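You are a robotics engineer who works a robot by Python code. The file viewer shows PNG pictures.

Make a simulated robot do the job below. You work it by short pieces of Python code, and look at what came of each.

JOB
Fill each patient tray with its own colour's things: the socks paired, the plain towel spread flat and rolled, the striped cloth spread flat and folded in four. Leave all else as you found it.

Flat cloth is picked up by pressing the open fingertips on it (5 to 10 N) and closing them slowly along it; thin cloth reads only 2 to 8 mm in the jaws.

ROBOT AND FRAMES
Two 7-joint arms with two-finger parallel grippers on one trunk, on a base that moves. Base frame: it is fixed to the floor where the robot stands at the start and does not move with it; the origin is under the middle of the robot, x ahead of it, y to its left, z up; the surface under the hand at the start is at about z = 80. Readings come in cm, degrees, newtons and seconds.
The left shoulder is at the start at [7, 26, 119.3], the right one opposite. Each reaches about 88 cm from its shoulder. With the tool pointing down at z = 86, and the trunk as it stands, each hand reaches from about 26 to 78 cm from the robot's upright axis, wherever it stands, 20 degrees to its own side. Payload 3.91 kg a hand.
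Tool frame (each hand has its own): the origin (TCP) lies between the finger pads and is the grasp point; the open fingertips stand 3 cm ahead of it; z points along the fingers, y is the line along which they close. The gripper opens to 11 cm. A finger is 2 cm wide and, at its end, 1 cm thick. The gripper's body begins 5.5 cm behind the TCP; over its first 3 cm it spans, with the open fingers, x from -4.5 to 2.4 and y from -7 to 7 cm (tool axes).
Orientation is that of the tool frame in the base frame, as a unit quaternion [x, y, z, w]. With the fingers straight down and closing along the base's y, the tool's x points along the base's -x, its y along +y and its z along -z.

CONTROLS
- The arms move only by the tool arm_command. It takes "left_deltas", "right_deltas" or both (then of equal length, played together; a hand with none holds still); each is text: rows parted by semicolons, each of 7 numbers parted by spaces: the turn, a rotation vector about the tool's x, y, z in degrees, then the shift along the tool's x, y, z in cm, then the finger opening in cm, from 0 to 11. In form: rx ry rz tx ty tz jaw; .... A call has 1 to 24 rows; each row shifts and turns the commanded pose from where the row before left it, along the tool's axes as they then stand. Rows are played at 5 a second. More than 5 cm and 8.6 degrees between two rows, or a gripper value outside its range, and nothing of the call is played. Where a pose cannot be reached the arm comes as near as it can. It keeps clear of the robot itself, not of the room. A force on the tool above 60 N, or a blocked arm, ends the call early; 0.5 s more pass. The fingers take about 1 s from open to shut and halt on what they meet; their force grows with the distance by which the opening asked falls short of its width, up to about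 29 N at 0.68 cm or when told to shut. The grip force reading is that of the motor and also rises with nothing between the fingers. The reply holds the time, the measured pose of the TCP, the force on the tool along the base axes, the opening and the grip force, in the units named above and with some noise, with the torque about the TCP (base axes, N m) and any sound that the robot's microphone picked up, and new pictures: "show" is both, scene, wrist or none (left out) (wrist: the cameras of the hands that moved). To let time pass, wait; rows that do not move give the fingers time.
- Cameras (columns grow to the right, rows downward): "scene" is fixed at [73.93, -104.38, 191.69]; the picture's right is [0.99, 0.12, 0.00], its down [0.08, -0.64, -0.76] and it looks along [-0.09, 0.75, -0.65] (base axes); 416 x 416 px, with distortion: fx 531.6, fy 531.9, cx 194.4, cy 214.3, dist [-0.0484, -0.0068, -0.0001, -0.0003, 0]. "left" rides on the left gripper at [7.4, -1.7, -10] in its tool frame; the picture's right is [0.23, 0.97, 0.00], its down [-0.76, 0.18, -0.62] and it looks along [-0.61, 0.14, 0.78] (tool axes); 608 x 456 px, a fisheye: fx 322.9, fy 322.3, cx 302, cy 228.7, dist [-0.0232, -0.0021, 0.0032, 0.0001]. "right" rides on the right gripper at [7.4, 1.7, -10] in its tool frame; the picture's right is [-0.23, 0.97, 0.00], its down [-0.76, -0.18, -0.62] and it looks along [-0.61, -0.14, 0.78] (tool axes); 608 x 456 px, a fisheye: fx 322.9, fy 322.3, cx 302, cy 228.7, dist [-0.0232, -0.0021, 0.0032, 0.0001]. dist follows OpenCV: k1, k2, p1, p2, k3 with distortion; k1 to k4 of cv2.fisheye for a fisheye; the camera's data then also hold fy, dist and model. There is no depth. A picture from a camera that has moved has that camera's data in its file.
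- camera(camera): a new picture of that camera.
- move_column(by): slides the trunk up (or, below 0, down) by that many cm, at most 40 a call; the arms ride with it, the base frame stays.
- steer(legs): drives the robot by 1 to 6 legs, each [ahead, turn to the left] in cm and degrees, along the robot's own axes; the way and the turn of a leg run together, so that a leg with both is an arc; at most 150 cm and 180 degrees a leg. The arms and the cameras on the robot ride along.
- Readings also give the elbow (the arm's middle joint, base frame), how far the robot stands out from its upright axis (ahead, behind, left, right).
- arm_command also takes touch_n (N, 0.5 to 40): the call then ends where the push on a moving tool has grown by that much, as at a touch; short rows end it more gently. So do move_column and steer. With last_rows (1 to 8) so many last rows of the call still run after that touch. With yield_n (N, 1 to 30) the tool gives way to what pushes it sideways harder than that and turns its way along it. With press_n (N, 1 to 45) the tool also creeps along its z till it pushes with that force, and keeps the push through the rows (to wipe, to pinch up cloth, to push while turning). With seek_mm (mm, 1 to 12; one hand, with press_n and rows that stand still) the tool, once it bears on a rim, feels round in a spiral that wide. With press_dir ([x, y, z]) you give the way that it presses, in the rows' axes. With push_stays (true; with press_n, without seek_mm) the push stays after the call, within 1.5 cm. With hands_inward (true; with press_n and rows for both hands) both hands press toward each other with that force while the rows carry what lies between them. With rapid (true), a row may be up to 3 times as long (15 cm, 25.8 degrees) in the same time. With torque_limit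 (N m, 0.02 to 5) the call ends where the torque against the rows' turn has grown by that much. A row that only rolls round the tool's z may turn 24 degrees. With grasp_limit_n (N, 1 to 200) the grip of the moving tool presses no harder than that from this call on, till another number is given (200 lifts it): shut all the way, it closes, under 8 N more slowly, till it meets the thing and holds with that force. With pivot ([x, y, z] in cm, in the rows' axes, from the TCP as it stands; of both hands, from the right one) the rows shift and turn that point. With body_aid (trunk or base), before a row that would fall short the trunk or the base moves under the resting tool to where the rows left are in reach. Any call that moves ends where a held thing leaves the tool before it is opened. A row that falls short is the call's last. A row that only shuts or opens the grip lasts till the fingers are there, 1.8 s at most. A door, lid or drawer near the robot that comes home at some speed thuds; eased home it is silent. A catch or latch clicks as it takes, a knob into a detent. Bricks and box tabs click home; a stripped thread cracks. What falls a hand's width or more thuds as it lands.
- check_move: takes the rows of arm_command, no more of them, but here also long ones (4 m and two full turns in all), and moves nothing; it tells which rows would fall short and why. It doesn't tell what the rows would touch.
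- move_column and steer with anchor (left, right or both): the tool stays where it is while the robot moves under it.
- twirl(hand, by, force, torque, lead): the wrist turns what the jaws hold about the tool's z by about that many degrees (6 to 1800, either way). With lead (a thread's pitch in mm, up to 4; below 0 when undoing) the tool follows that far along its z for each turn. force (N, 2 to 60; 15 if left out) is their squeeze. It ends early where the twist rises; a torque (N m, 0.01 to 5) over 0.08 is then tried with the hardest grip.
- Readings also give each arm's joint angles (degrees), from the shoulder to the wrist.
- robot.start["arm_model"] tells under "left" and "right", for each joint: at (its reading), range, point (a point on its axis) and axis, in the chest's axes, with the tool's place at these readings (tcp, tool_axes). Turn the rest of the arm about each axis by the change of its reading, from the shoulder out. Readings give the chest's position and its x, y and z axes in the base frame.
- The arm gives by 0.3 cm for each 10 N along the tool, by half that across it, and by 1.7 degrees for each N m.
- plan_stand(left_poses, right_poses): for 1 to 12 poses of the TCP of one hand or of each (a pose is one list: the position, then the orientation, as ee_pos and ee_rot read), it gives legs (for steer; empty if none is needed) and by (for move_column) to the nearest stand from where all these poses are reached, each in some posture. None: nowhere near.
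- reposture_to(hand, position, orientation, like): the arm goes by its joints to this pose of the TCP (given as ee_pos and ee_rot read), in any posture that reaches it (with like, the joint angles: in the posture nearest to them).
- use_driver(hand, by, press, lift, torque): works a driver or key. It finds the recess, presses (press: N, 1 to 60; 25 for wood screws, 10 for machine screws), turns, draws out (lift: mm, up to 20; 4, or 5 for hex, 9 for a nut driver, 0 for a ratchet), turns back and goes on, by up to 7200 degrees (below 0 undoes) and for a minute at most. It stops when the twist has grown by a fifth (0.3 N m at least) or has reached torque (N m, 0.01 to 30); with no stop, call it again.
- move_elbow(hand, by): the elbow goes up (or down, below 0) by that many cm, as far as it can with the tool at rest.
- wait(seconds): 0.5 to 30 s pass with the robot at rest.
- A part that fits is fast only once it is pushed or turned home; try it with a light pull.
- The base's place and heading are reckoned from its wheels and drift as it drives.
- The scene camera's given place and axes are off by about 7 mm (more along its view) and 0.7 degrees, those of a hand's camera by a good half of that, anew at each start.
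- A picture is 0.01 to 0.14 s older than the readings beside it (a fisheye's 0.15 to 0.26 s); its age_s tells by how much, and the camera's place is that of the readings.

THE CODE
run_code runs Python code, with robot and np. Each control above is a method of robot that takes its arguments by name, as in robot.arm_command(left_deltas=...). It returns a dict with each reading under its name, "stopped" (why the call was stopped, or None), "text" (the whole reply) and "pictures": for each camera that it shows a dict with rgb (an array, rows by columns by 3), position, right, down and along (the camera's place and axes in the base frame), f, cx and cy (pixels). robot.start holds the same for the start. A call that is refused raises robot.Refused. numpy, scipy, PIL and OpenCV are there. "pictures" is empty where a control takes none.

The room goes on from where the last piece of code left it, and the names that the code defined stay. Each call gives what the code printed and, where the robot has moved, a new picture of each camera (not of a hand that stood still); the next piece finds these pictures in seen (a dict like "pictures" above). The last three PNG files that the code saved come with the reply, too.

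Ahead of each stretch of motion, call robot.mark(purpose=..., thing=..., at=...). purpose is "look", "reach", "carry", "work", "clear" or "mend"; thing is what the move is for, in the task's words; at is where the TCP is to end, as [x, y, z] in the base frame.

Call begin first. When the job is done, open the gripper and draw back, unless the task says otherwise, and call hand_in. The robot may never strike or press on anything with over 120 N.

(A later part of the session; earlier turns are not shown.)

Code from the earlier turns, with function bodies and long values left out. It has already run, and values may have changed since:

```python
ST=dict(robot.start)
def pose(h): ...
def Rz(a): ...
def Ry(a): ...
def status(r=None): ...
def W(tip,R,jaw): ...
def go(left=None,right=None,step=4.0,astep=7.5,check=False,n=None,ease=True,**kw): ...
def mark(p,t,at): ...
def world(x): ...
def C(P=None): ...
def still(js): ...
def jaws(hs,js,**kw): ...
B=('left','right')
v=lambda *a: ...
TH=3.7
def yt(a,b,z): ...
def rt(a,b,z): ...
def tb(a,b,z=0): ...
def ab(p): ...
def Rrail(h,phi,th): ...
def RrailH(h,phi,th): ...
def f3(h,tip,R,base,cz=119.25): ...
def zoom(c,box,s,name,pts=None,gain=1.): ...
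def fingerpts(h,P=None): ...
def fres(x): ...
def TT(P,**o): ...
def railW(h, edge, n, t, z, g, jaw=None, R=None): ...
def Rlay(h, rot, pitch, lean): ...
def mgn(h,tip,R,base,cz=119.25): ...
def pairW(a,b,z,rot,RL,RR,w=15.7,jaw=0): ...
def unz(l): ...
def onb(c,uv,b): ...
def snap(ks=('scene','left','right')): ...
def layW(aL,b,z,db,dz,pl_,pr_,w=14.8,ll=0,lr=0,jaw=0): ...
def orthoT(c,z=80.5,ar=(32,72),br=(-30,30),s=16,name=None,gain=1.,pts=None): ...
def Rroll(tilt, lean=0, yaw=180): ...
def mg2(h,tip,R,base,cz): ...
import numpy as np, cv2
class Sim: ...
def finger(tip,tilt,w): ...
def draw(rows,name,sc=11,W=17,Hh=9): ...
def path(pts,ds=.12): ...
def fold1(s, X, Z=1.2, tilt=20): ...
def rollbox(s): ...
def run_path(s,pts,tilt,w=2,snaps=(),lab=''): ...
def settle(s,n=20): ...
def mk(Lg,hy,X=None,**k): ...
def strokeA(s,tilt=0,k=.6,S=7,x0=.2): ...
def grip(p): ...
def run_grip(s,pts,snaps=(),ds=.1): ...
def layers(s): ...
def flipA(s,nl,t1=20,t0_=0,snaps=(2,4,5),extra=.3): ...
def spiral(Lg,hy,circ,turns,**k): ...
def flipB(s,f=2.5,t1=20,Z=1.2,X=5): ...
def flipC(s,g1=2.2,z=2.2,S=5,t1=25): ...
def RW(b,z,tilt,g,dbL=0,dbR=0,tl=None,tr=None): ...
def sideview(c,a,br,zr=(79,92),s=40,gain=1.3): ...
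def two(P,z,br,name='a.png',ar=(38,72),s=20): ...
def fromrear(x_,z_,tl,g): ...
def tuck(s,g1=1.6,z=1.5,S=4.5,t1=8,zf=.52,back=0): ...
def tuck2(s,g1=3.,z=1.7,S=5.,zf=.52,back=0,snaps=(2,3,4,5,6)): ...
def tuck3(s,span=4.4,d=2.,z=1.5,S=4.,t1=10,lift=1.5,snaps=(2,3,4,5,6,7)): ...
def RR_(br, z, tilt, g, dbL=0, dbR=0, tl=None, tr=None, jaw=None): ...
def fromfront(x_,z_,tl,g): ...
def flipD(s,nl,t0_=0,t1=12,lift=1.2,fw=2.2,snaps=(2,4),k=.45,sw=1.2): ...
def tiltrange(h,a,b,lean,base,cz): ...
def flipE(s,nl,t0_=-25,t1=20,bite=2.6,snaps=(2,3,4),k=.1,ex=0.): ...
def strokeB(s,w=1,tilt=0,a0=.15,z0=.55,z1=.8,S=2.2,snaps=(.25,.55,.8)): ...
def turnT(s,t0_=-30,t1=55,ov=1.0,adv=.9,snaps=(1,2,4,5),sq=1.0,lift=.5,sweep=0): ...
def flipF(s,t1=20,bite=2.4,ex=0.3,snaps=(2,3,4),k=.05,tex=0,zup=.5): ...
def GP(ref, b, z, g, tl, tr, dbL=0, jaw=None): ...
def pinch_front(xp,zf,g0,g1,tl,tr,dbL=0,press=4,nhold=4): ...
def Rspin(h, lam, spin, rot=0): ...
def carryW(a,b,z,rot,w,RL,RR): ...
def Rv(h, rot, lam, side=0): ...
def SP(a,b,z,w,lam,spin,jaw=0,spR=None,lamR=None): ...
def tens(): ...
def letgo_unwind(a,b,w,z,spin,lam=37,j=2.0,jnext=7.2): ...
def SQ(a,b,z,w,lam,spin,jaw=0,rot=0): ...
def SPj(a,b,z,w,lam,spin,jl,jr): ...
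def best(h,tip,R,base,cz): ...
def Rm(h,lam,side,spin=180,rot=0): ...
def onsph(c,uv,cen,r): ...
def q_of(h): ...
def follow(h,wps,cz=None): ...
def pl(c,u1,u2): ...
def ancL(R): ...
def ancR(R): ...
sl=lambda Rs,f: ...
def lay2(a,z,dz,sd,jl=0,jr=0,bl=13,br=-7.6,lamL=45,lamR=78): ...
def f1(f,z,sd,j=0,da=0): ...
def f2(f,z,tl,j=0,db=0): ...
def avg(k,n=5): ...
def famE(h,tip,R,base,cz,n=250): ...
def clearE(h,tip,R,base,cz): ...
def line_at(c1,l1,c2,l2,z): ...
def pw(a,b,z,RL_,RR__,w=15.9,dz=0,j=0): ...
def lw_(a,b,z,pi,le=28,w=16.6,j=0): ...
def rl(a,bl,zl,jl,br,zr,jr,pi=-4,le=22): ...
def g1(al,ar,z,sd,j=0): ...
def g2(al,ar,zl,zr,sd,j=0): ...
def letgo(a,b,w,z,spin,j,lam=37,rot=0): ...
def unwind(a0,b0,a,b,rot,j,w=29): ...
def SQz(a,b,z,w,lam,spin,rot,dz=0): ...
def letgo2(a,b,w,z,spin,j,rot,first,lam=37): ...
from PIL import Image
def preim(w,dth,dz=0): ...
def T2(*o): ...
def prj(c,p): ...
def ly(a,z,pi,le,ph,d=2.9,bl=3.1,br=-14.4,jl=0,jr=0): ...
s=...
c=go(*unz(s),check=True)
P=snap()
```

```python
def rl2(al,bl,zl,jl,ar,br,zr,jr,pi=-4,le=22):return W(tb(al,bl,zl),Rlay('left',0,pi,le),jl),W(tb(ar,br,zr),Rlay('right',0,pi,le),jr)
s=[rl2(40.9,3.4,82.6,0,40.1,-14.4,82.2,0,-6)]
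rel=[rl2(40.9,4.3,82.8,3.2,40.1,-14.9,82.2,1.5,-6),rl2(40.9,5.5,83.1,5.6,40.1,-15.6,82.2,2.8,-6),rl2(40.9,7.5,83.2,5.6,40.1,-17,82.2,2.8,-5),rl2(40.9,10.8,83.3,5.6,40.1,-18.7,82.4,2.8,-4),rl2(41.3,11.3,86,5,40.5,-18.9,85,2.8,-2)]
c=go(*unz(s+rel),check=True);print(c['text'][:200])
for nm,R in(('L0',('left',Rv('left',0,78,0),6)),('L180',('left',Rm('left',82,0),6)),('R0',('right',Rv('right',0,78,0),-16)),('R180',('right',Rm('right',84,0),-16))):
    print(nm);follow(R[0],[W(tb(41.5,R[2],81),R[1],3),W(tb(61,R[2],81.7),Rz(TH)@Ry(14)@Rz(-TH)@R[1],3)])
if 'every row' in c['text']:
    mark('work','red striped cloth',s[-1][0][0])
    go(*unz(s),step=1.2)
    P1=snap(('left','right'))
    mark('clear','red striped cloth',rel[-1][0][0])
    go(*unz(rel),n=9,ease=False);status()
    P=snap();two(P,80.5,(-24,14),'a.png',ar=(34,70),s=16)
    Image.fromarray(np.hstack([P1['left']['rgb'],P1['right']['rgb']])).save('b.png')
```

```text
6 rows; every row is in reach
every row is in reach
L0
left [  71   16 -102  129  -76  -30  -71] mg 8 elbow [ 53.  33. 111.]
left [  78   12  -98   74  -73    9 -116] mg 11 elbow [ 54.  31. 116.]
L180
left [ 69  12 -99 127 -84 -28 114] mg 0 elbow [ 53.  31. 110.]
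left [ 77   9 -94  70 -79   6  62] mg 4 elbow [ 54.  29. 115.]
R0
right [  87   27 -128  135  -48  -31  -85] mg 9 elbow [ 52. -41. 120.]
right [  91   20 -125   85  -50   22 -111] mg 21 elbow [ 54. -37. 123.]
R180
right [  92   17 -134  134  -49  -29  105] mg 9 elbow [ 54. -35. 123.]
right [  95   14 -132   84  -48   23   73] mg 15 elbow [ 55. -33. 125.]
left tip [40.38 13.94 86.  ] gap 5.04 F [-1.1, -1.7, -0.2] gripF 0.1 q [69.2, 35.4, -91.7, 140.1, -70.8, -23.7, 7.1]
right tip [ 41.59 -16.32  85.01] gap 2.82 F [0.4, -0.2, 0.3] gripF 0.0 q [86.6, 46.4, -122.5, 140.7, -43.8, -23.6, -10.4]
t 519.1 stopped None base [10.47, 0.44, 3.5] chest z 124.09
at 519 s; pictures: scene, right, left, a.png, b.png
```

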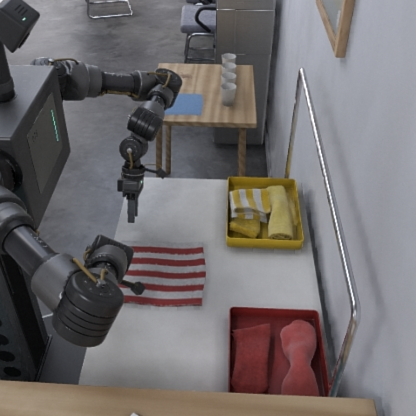

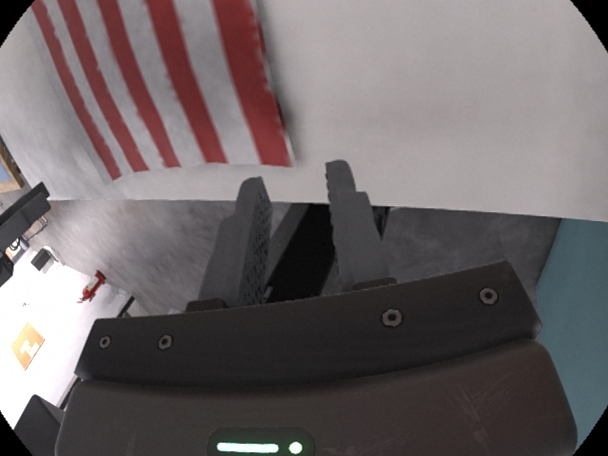

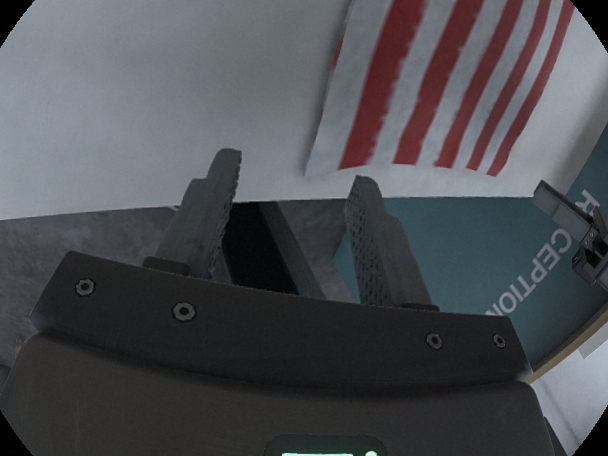

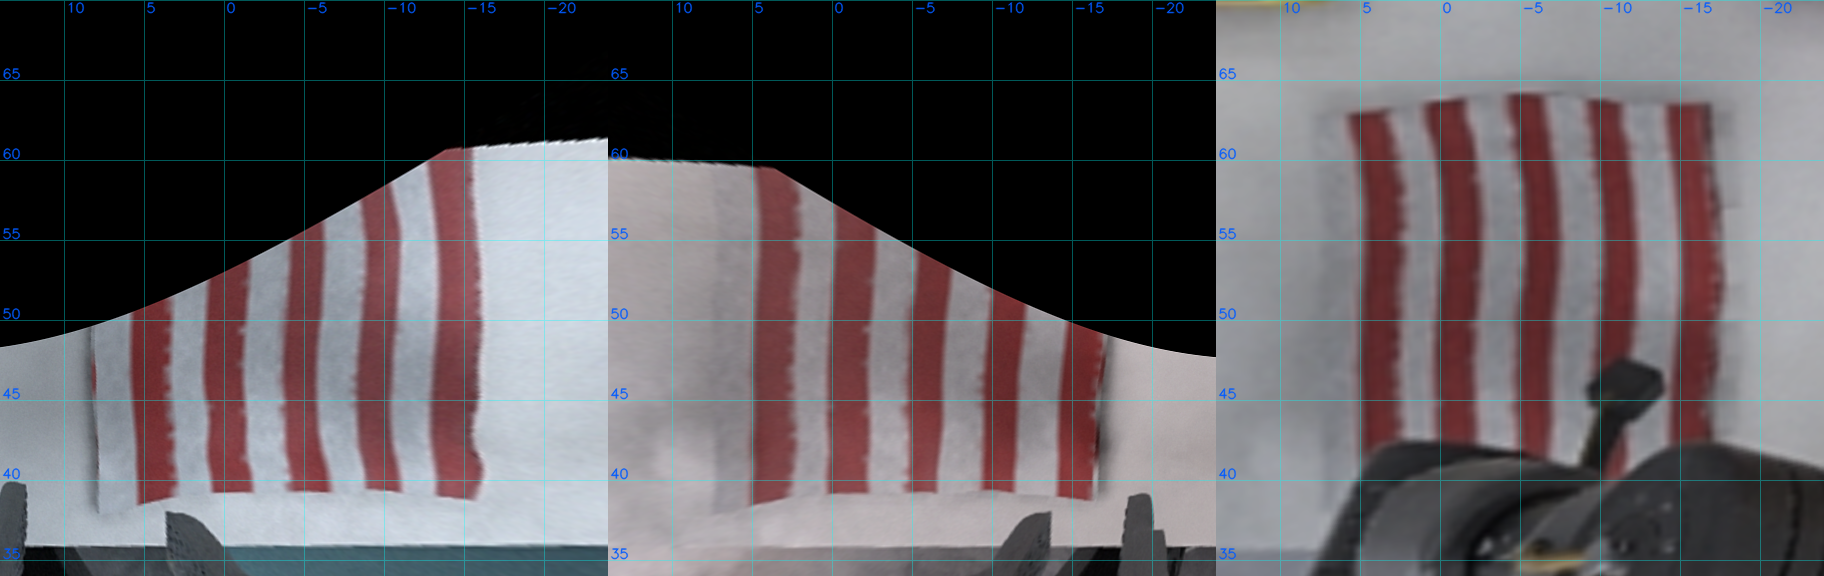

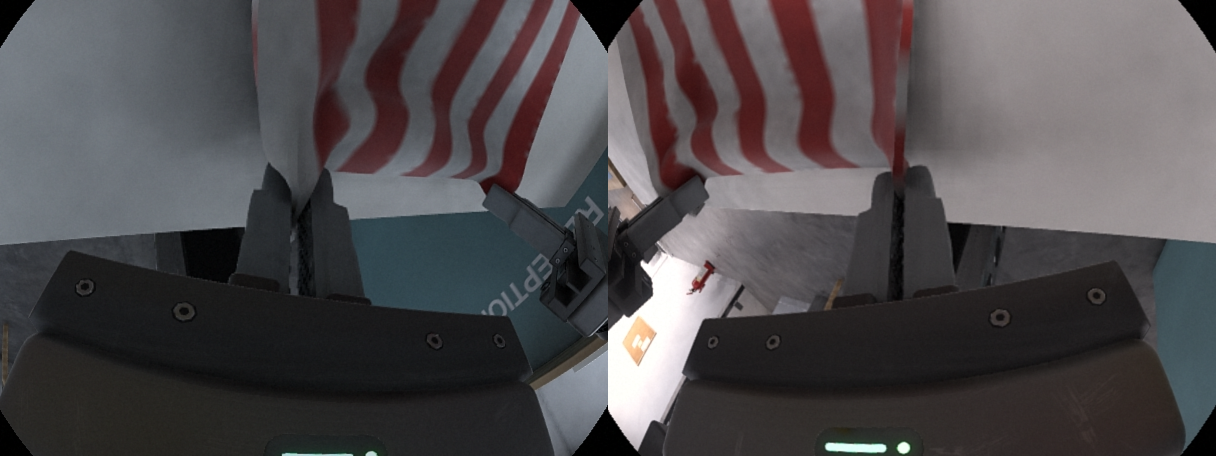

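```python
RL=Rv('left',0,78,2);RR=Rv('right',0,78,2)
lw=[W(tb(40.2,8.6,86.2),sl([pose('left')[1],RL],.6),3.6),W(tb(39.4,6.4,83.4),RL,3)]
rw=[W(tb(40.3,-16.7,85.6),sl([pose('right')[1],RR],.6),3),W(tb(40.0,-14.9,83.4),RR,3)]
lw2=[W(tb(39.4,6.4,80.8),RL,3)];rw2=[W(tb(40.0,-14.9,80.8),RR,3)]
follow('left',lw+lw2);follow('right',rw+rw2)
c=go(lw+lw2,rw+rw2,check=True);print(c['text'][:400])
if 'every row' in c['text']:
    mark('reach','red striped cloth',lw2[-1][0]);go(lw,rw);status()
    P=snap();two(P,80.45,(-24,14),'a.png',ar=(34,70),s=16)
```

```text
left [ 73  22 -94 140 -80 -24 -29] mg 3 elbow [ 52.  37. 113.]
left [  72   12 -101  137  -84  -31  -57] mg 0 elbow [ 53.  31. 112.]
left [  68   14 -102  133  -82  -35  -63] mg 1 elbow [ 52.  32. 109.]
right [  89   33 -121  142  -53  -26  -47] mg 1 elbow [ 50. -45. 122.]
right [  85   24 -121  141  -59  -34  -73] mg 2 elbow [ 53. -39. 120.]
right [  81   25 -122  138  -57  -37  -79] mg 6 elbow [ 52. -40. 117.]
14 rows; every row is in reach
every row is in reach
left tip [38.97  8.87 83.44] gap 2.94 F [-0.8, -1.0, 0.3] gripF 0.1 q [81.3, 9.3, -113.4, 137.2, -69.0, -32.7, -57.9]
right tip [ 40.9  -12.23  83.35] gap 2.82 F [0.6, -0.2, 0.5] gripF 0.1 q [84.8, 23.3, -120.7, 141.8, -60.5, -34.5, -71.1]
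t 522.8 stopped None base [10.47, 0.44, 3.5] chest z 124.09
at 523 s; pictures: scene, right, left, a.png
```

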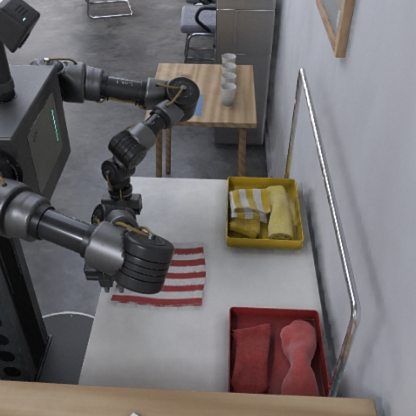

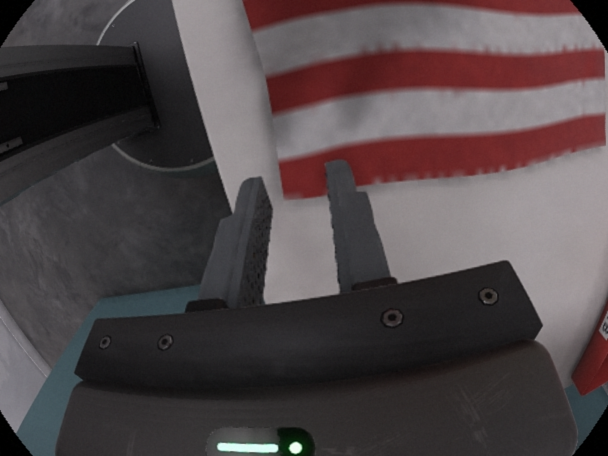

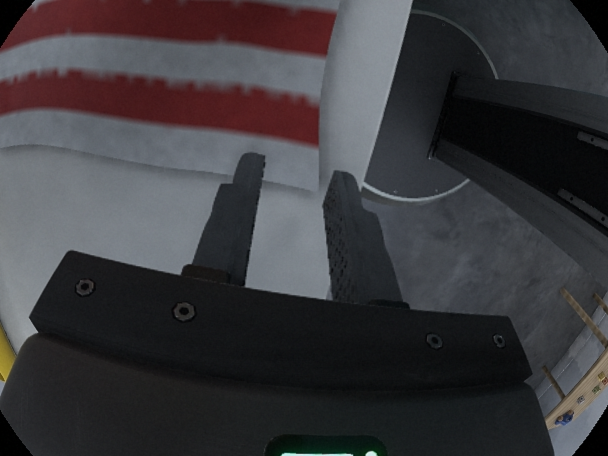

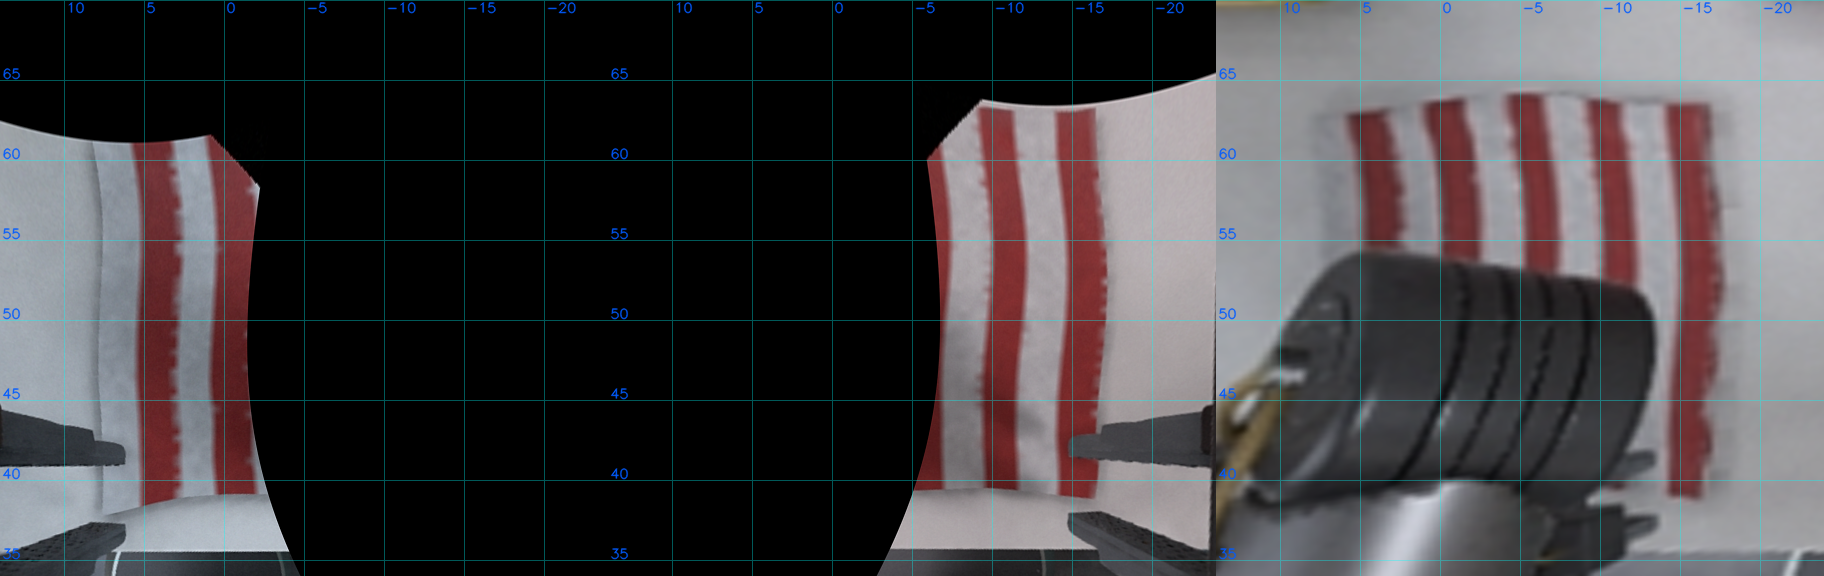

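```python
lw2=[W(tb(39.15,6.3,82.2),RL,3),W(tb(39.15,6.3,80.8),RL,3)];rw2=[W(tb(40.05,-15.1,82.2),RR,3),W(tb(40.05,-15.1,80.8),RR,3)]
mark('reach','red striped cloth',lw2[-1][0])
go(lw2,rw2,step=2)
jaws(B,[3]*4,press_n=5);status()
jaws(B,[1.5,0],press_n=5);status()
P=snap()
Image.fromarray(np.hstack([zoom(P['left'],(200,90,400,260),4,None,gain=1.9),zoom(P['right'],(200,90,400,260),4,None,gain=1.3)])).save('a.png')
two(P,80.45,(-24,14),'b.png',ar=(34,70),s=16)
```

```text
left tip [38.66  8.78 80.43] gap 2.94 F [-1.0, -0.6, 3.1] gripF 0.1 q [76.6, 9.8, -114.9, 133.0, -68.2, -35.9, -62.7]
right tip [ 40.98 -12.42  80.4 ] gap 2.82 F [0.5, -0.6, 5.3] gripF 0.1 q [79.1, 26.0, -120.6, 137.7, -58.6, -38.1, -78.9]
t 525.1 stopped None base [10.47, 0.44, 3.5] chest z 124.1
left tip [38.65  8.77 80.52] gap 0.44 F [-0.4, -0.9, 6.0] gripF 11.9 q [76.7, 10.0, -114.7, 133.0, -68.1, -35.6, -63.0]
right tip [ 40.98 -12.4   80.45] gap 0.45 F [0.7, -0.6, 6.6] gripF 12.3 q [79.1, 26.2, -120.4, 137.8, -58.5, -38.0, -78.8]
t 527.6 stopped None base [10.47, 0.44, 3.5] chest z 124.1
at 528 s; pictures: scene, right, left, a.png, b.png
```

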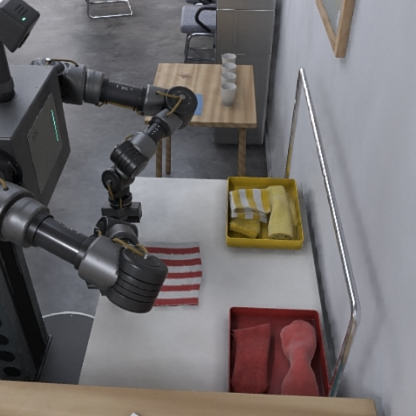

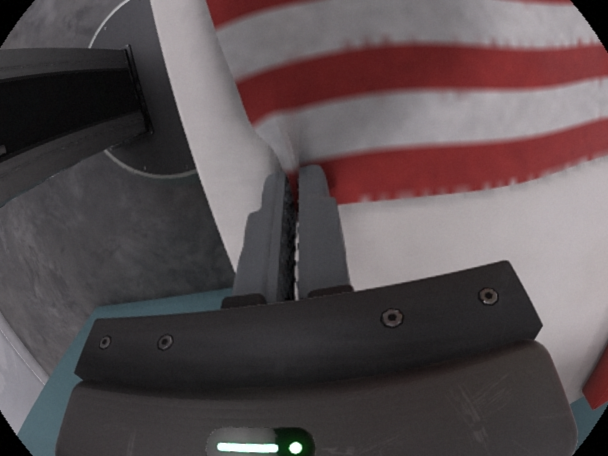

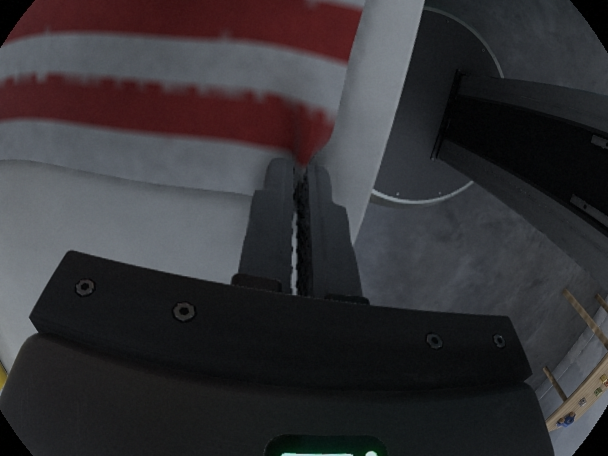

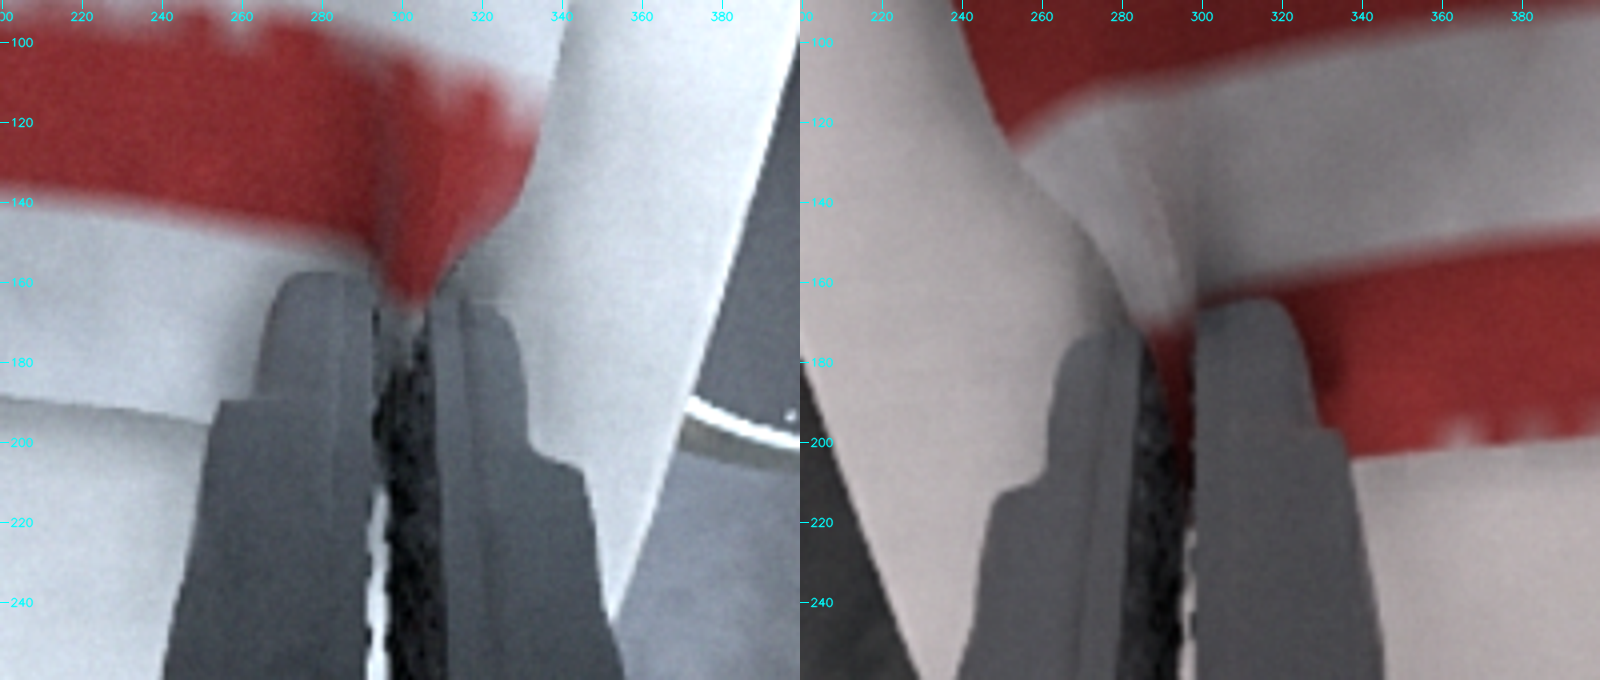

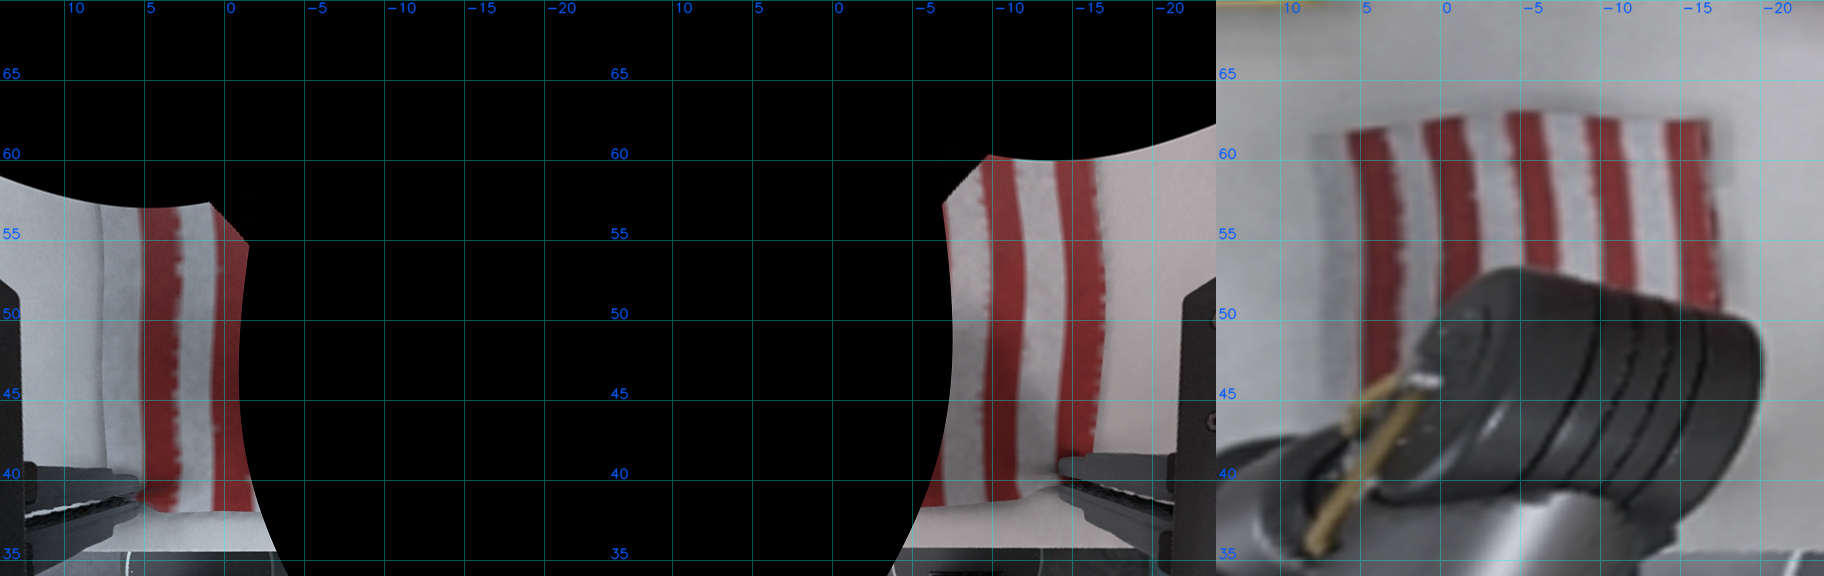

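```python
def g1(f,z,sd,j=0,da=0):
    return W(tb(39.15+f*(59.4-39.15)+da,6.3+.45*f,z),Rv('left',0,78,sd),j),W(tb(40.05+f*(60.1-40.05)+da,-15.1+.25*f,z),Rv('right',0,78,sd),j)
s=[g1(.12,84,1),g1(.33,87.3,-2),g1(.55,88.4,-6),g1(.8,85.6,-11),g1(1,81.7,-14)]
c=go(*unz(s),check=True);print(c['text'][:300])
if 'every row' in c['text']:
    mark('work','red striped cloth',s[-1][0][0])
    go(*unz(s),step=2.6);status()
    P=snap()
    Image.fromarray(np.hstack([zoom(P['left'],(200,90,400,260),4,None,gain=1.7),zoom(P['right'],(200,90,400,260),4,None,gain=1.2)])).save('a.png')
    two(P,80.7,(-22,12),'b.png',ar=(42,68),s=18)
```

```text
8 rows; every row is in reach
every row is in reach
left tip [58.82 10.67 81.54] gap 0.44 F [-1.3, -1.2, 0.9] gripF 12.2 q [83.5, 13.6, -109.6, 82.9, -61.6, 13.2, -108.2]
right tip [ 60.86 -10.82  81.46] gap 0.44 F [0.7, 0.1, 0.4] gripF 11.8 q [87.1, 21.0, -116.8, 86.1, -56.9, 16.9, -112.5]
t 530.9 stopped None base [10.47, 0.44, 3.5] chest z 124.2
at 531 s; pictures: scene, right, left, a.png, b.png
```

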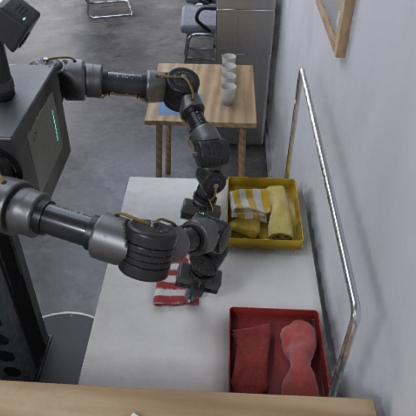

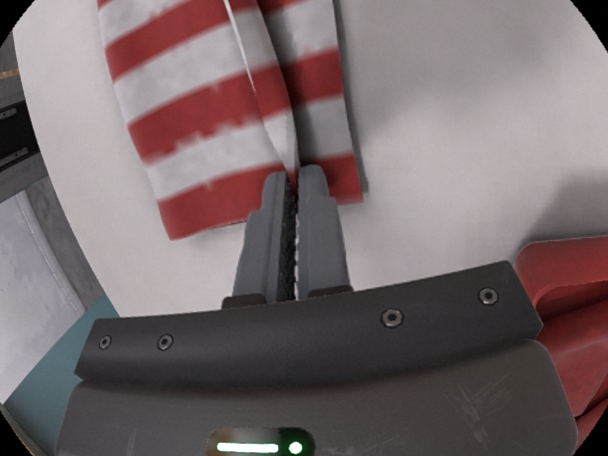

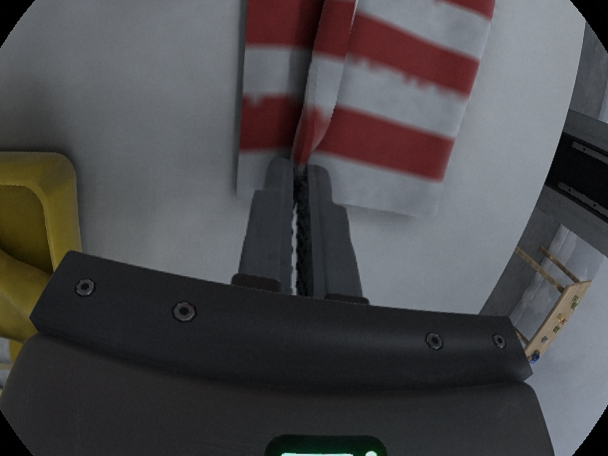

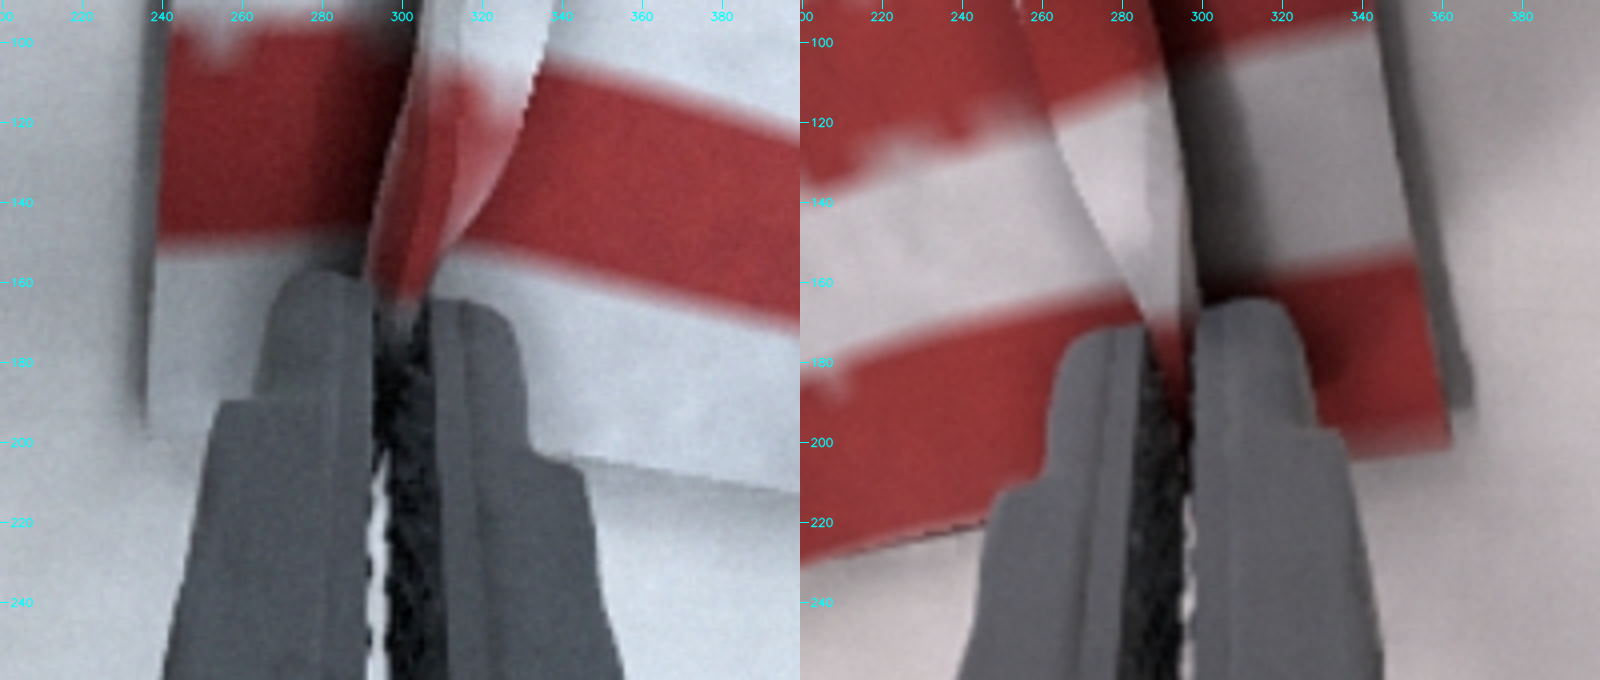

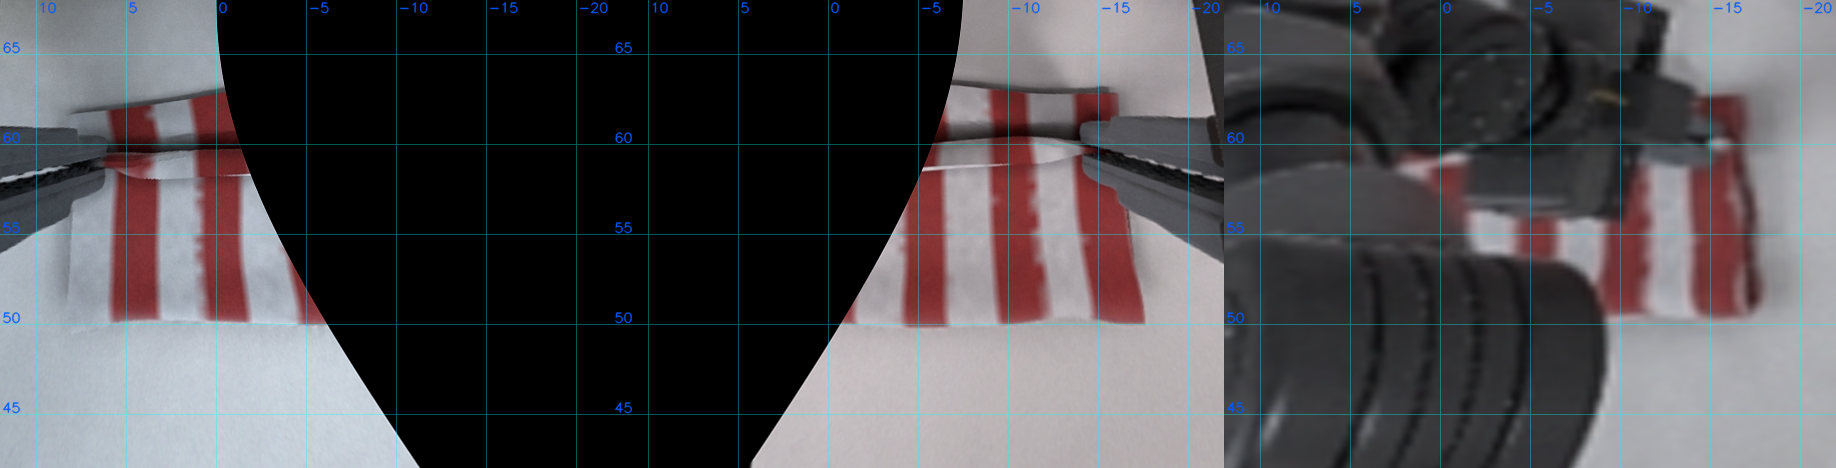

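```python
rel=[g1(1,81.8,-14,1.5,.7),g1(1,82.0,-13,2.6,1.4),g1(1,82.5,-11,2.8,3.0),g1(1,85,-8,3,3.8)]
Rf=Rroll(-5,0)
rw=[W(tb(61,-15.6,87.5),sl([Rv('right',0,78,-8),Rf],.5),3),W(tb(56.4,-15.8,85.3),Rf,3.4)]
lw=[W(tb(61.5,14,91),Rv('left',0,66,-2),3.5),W(tb(58,25,96),Rv('left',0,42,3),4.5)]
follow('left',lw);follow('right',rw+[W(tb(56.4,5.5,82.1),Rroll(4,0),0),W(tb(56.4,9.9,83.3),Rroll(-1,0),0)])
c=go(unz(rel)[0]+lw,unz(rel)[1]+rw,check=True);print(c['text'][:300])
if 'every row' in c['text']:
    mark('clear','red striped cloth',rel[-1][0][0])
    go(*unz(rel[:3]),n=5,ease=False)
    mark('reach','red striped cloth',rw[-1][0])
    go([rel[3][0]]+lw,[rel[3][1]]+rw,rapid=True,astep=11,step=5);status();print(ab(ST['right_elbow']))
    P=snap()
    two(P,80.7,(-22,12),'b.png',ar=(42,68),s=18)
```

```text
left [  90   36 -103  103  -56    8 -111] mg 28 elbow [ 50.  45. 124.]
left [  85   65  -99  109  -41   26 -131] mg 34 elbow [ 36.  59. 122.]
right [  90   27 -107  100  -65    3  -62] mg 19 elbow [ 52. -41. 124.]
right [  86   26 -104  110  -71   -8   -8] mg 13 elbow [ 52. -41. 121.]
right [  83  -14 -108   73  -77   -2   -2] mg 7 elbow [ 53. -14. 119.]
right [  83  -16 -105   70  -74   -2   -3] mg 6 elbow [ 53. -13. 119.]
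15 rows; every row is in reach
every row is in reach
left tip [56.26 28.67 96.12] gap 4.39 F [-1.0, -2.2, -0.6] gripF 0.0 q [84.3, 65.2, -97.8, 109.2, -42.2, 26.1, -131.2]
right tip [ 57.25 -12.16  85.27] gap 3.34 F [0.8, -0.5, 0.1] gripF 0.0 q [86.2, 26.6, -105.3, 110.8, -70.3, -8.4, -7.2]
t 535.0 stopped None base [10.47, 0.44, 3.5] chest z 124.28
[ 52.89 -40.6  121.2 ]
at 535 s; pictures: scene, right, left, b.png
```

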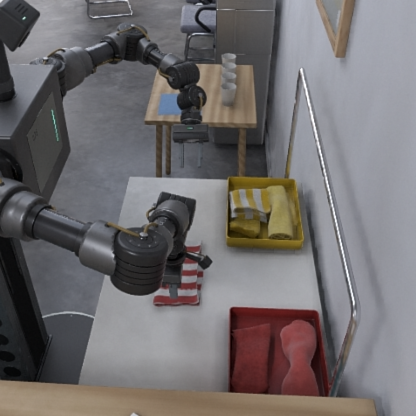

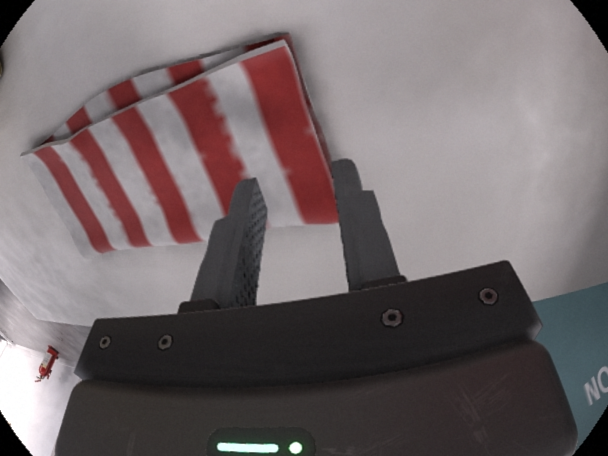

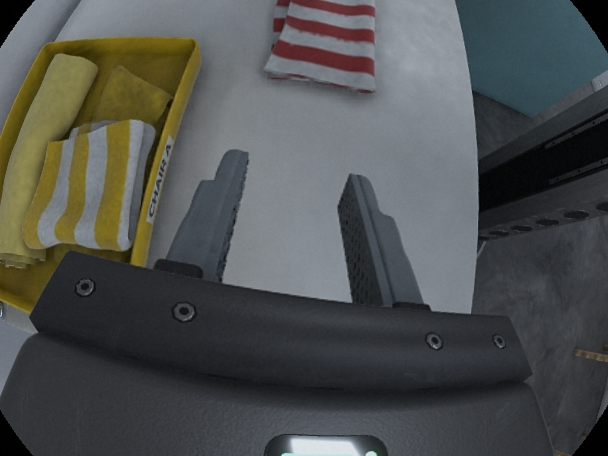

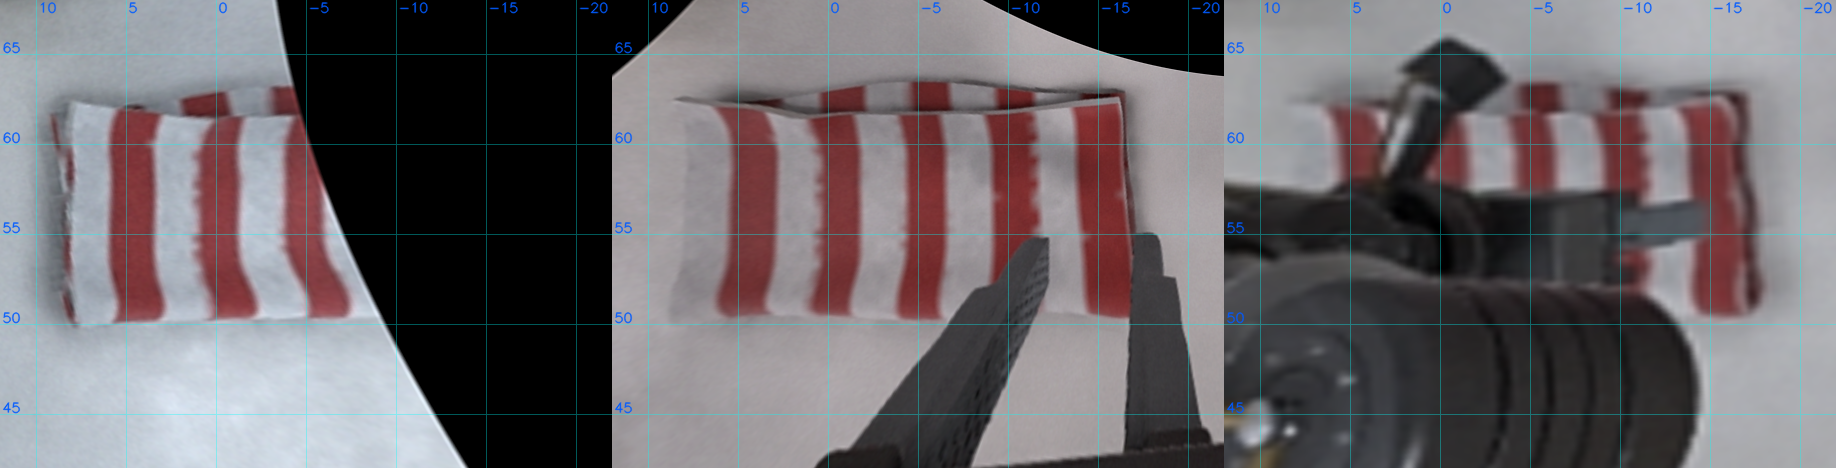

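```python
mark('reach','red striped cloth',W(tb(56.5,-15.6,80.6),Rf,3.4)[0])
go(None,[W(tb(56.5,-15.6,82.5),Rf,3.4),W(tb(56.5,-15.6,80.85),Rf,3.4)],step=2)
jaws(['right'],[3.4]*4,press_n=5);status()
jaws(['right'],[1.7,0],press_n=5);status()
P=snap()
zoom(P['right'],(140,20,460,300),4,'a.png',gain=1.3)
two(P,80.7,(-22,12),'b.png',ar=(42,68),s=18)
```

```text
left tip [56.24 28.7  96.09] gap 4.39 F [-1.0, -2.0, -0.5] gripF 0.0 q [84.3, 65.2, -97.8, 109.2, -42.3, 26.0, -131.2]
right tip [ 57.38 -11.87  80.53] gap 3.34 F [0.5, 0.1, 2.5] gripF 0.0 q [80.8, 25.4, -107.0, 105.3, -66.7, -12.4, -12.3]
t 537.3 stopped None base [10.47, 0.44, 3.5] chest z 124.28
left tip [56.22 28.69 96.1 ] gap 4.39 F [-1.1, -2.1, -0.4] gripF 0.1 q [84.3, 65.2, -97.8, 109.2, -42.3, 26.0, -131.2]
right tip [ 57.4  -11.71  80.52] gap 1.14 F [-0.2, 0.9, 5.5] gripF 11.3 q [80.7, 25.2, -106.9, 105.1, -66.8, -12.4, -12.3]
t 539.7 stopped None base [10.48, 0.44, 3.5] chest z 124.28
at 540 s; pictures: scene, right, a.png, b.png
```

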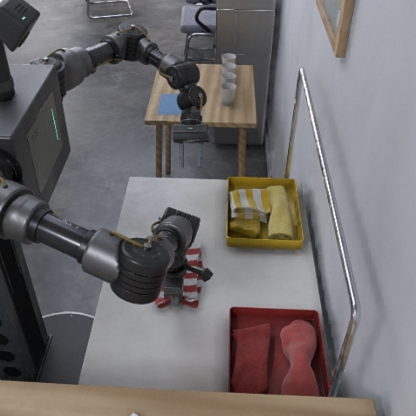

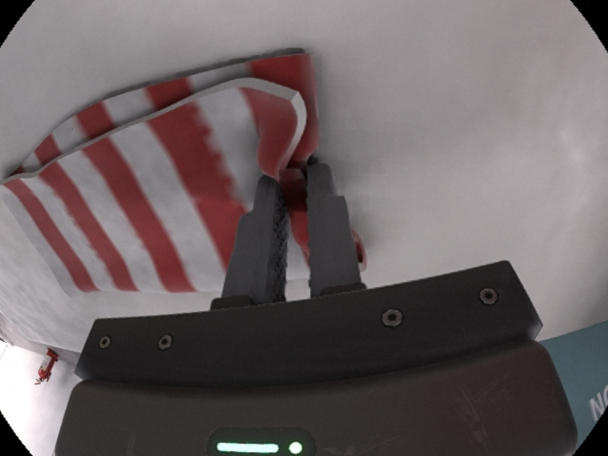

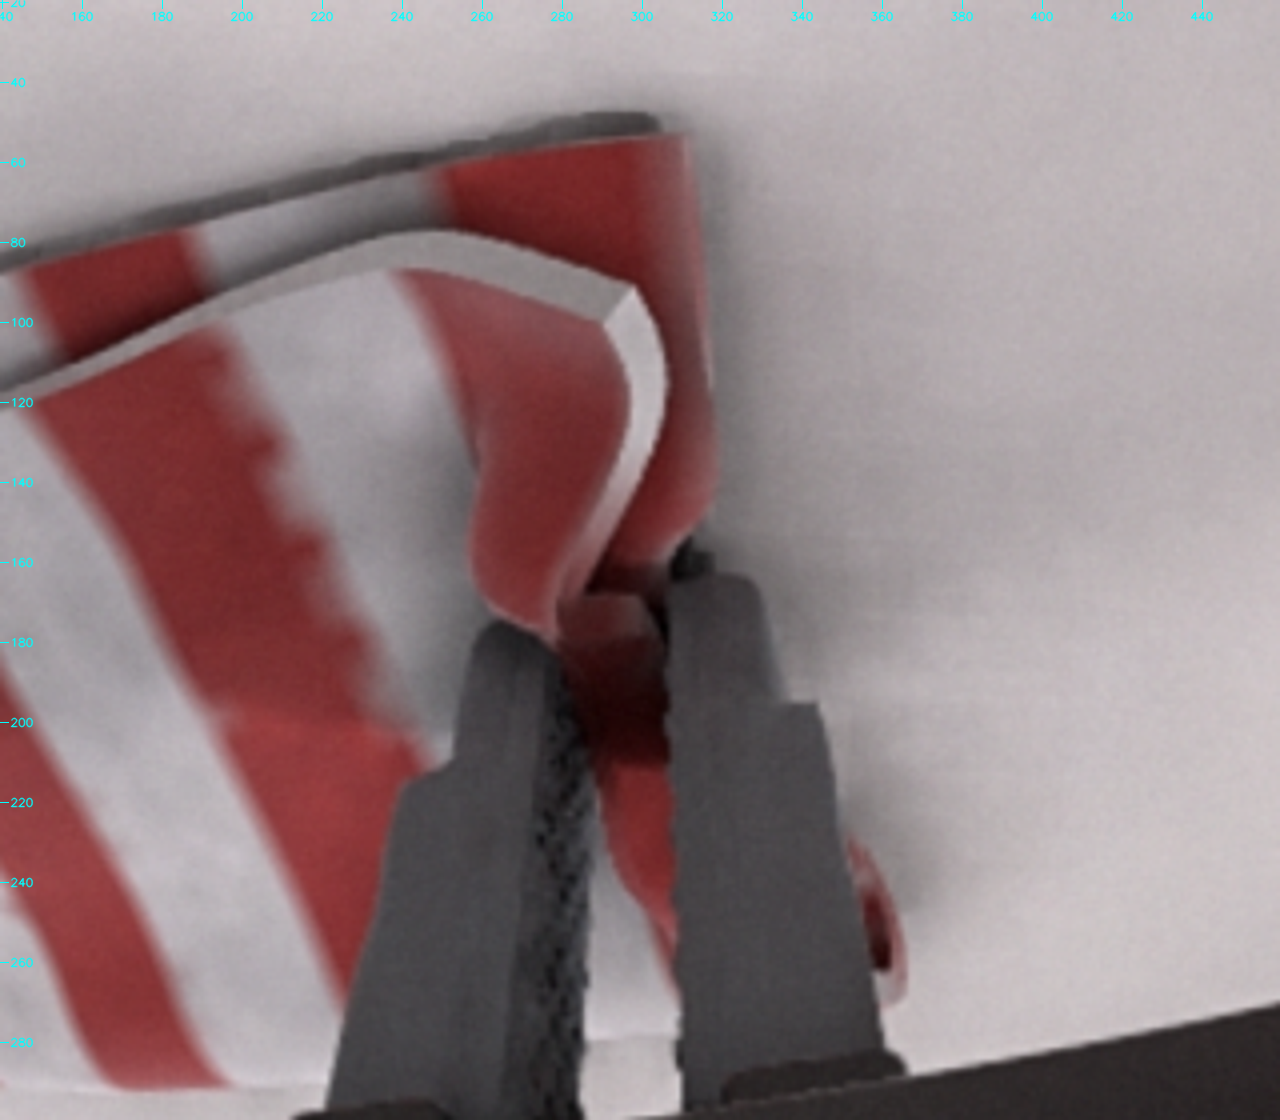

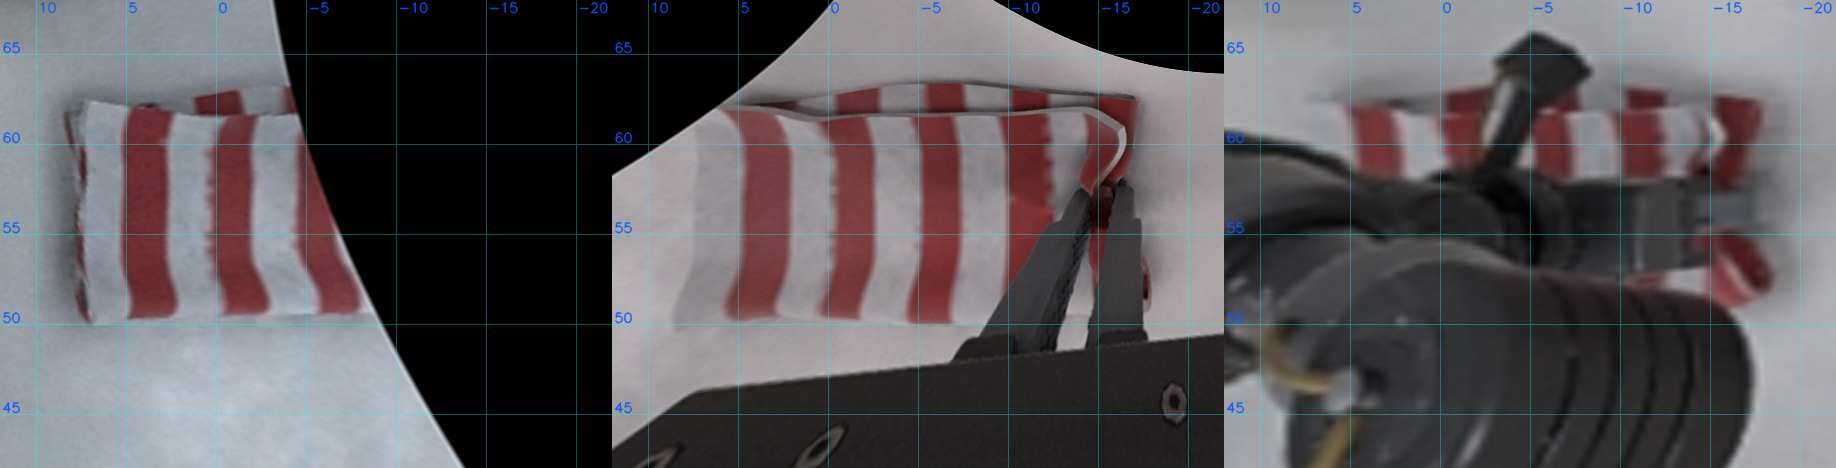

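```python
def g2(f,z,tl,j=0,db=0):return W(tb(56.5-.3*f,-15.45+20.05*f+db,z),Rroll(-tl,0),j)
s=[g2(.1,84,4),g2(.32,87.5,3),g2(.55,88.6,1),g2(.8,86,-2),g2(1,82.1,-4)]
c=go(None,s+[g2(1,85,2,3,4.4)],check=True);print(c['text'][:300])
if 'every row' in c['text']:
    mark('work','red striped cloth',s[-1][0])
    go(None,s,step=2.6);status()
    P=snap()
    zoom(P['right'],(140,20,500,320),3,'a.png',gain=1.3)
    two(P,81,(-12,14),'b.png',ar=(44,68),s=24)
    zoom(P['left'],(230,0,410,130),6,'c.png',gain=1.5)
```

```text
9 rows; every row is in reach
every row is in reach
left tip [56.25 28.68 96.1 ] gap 4.39 F [-0.8, -1.9, -0.3] gripF 0.1 q [84.1, 65.1, -97.9, 109.0, -42.1, 25.9, -131.4]
right tip [55.77  8.11 81.95] gap 1.14 F [0.6, -0.6, 1.7] gripF 11.0 q [87.9, -14.1, -117.0, 79.1, -67.7, 2.9, 4.6]
t 542.5 stopped None base [10.47, 0.44, 3.5] chest z 124.5
at 543 s; pictures: scene, right, a.png, b.png, c.png
```

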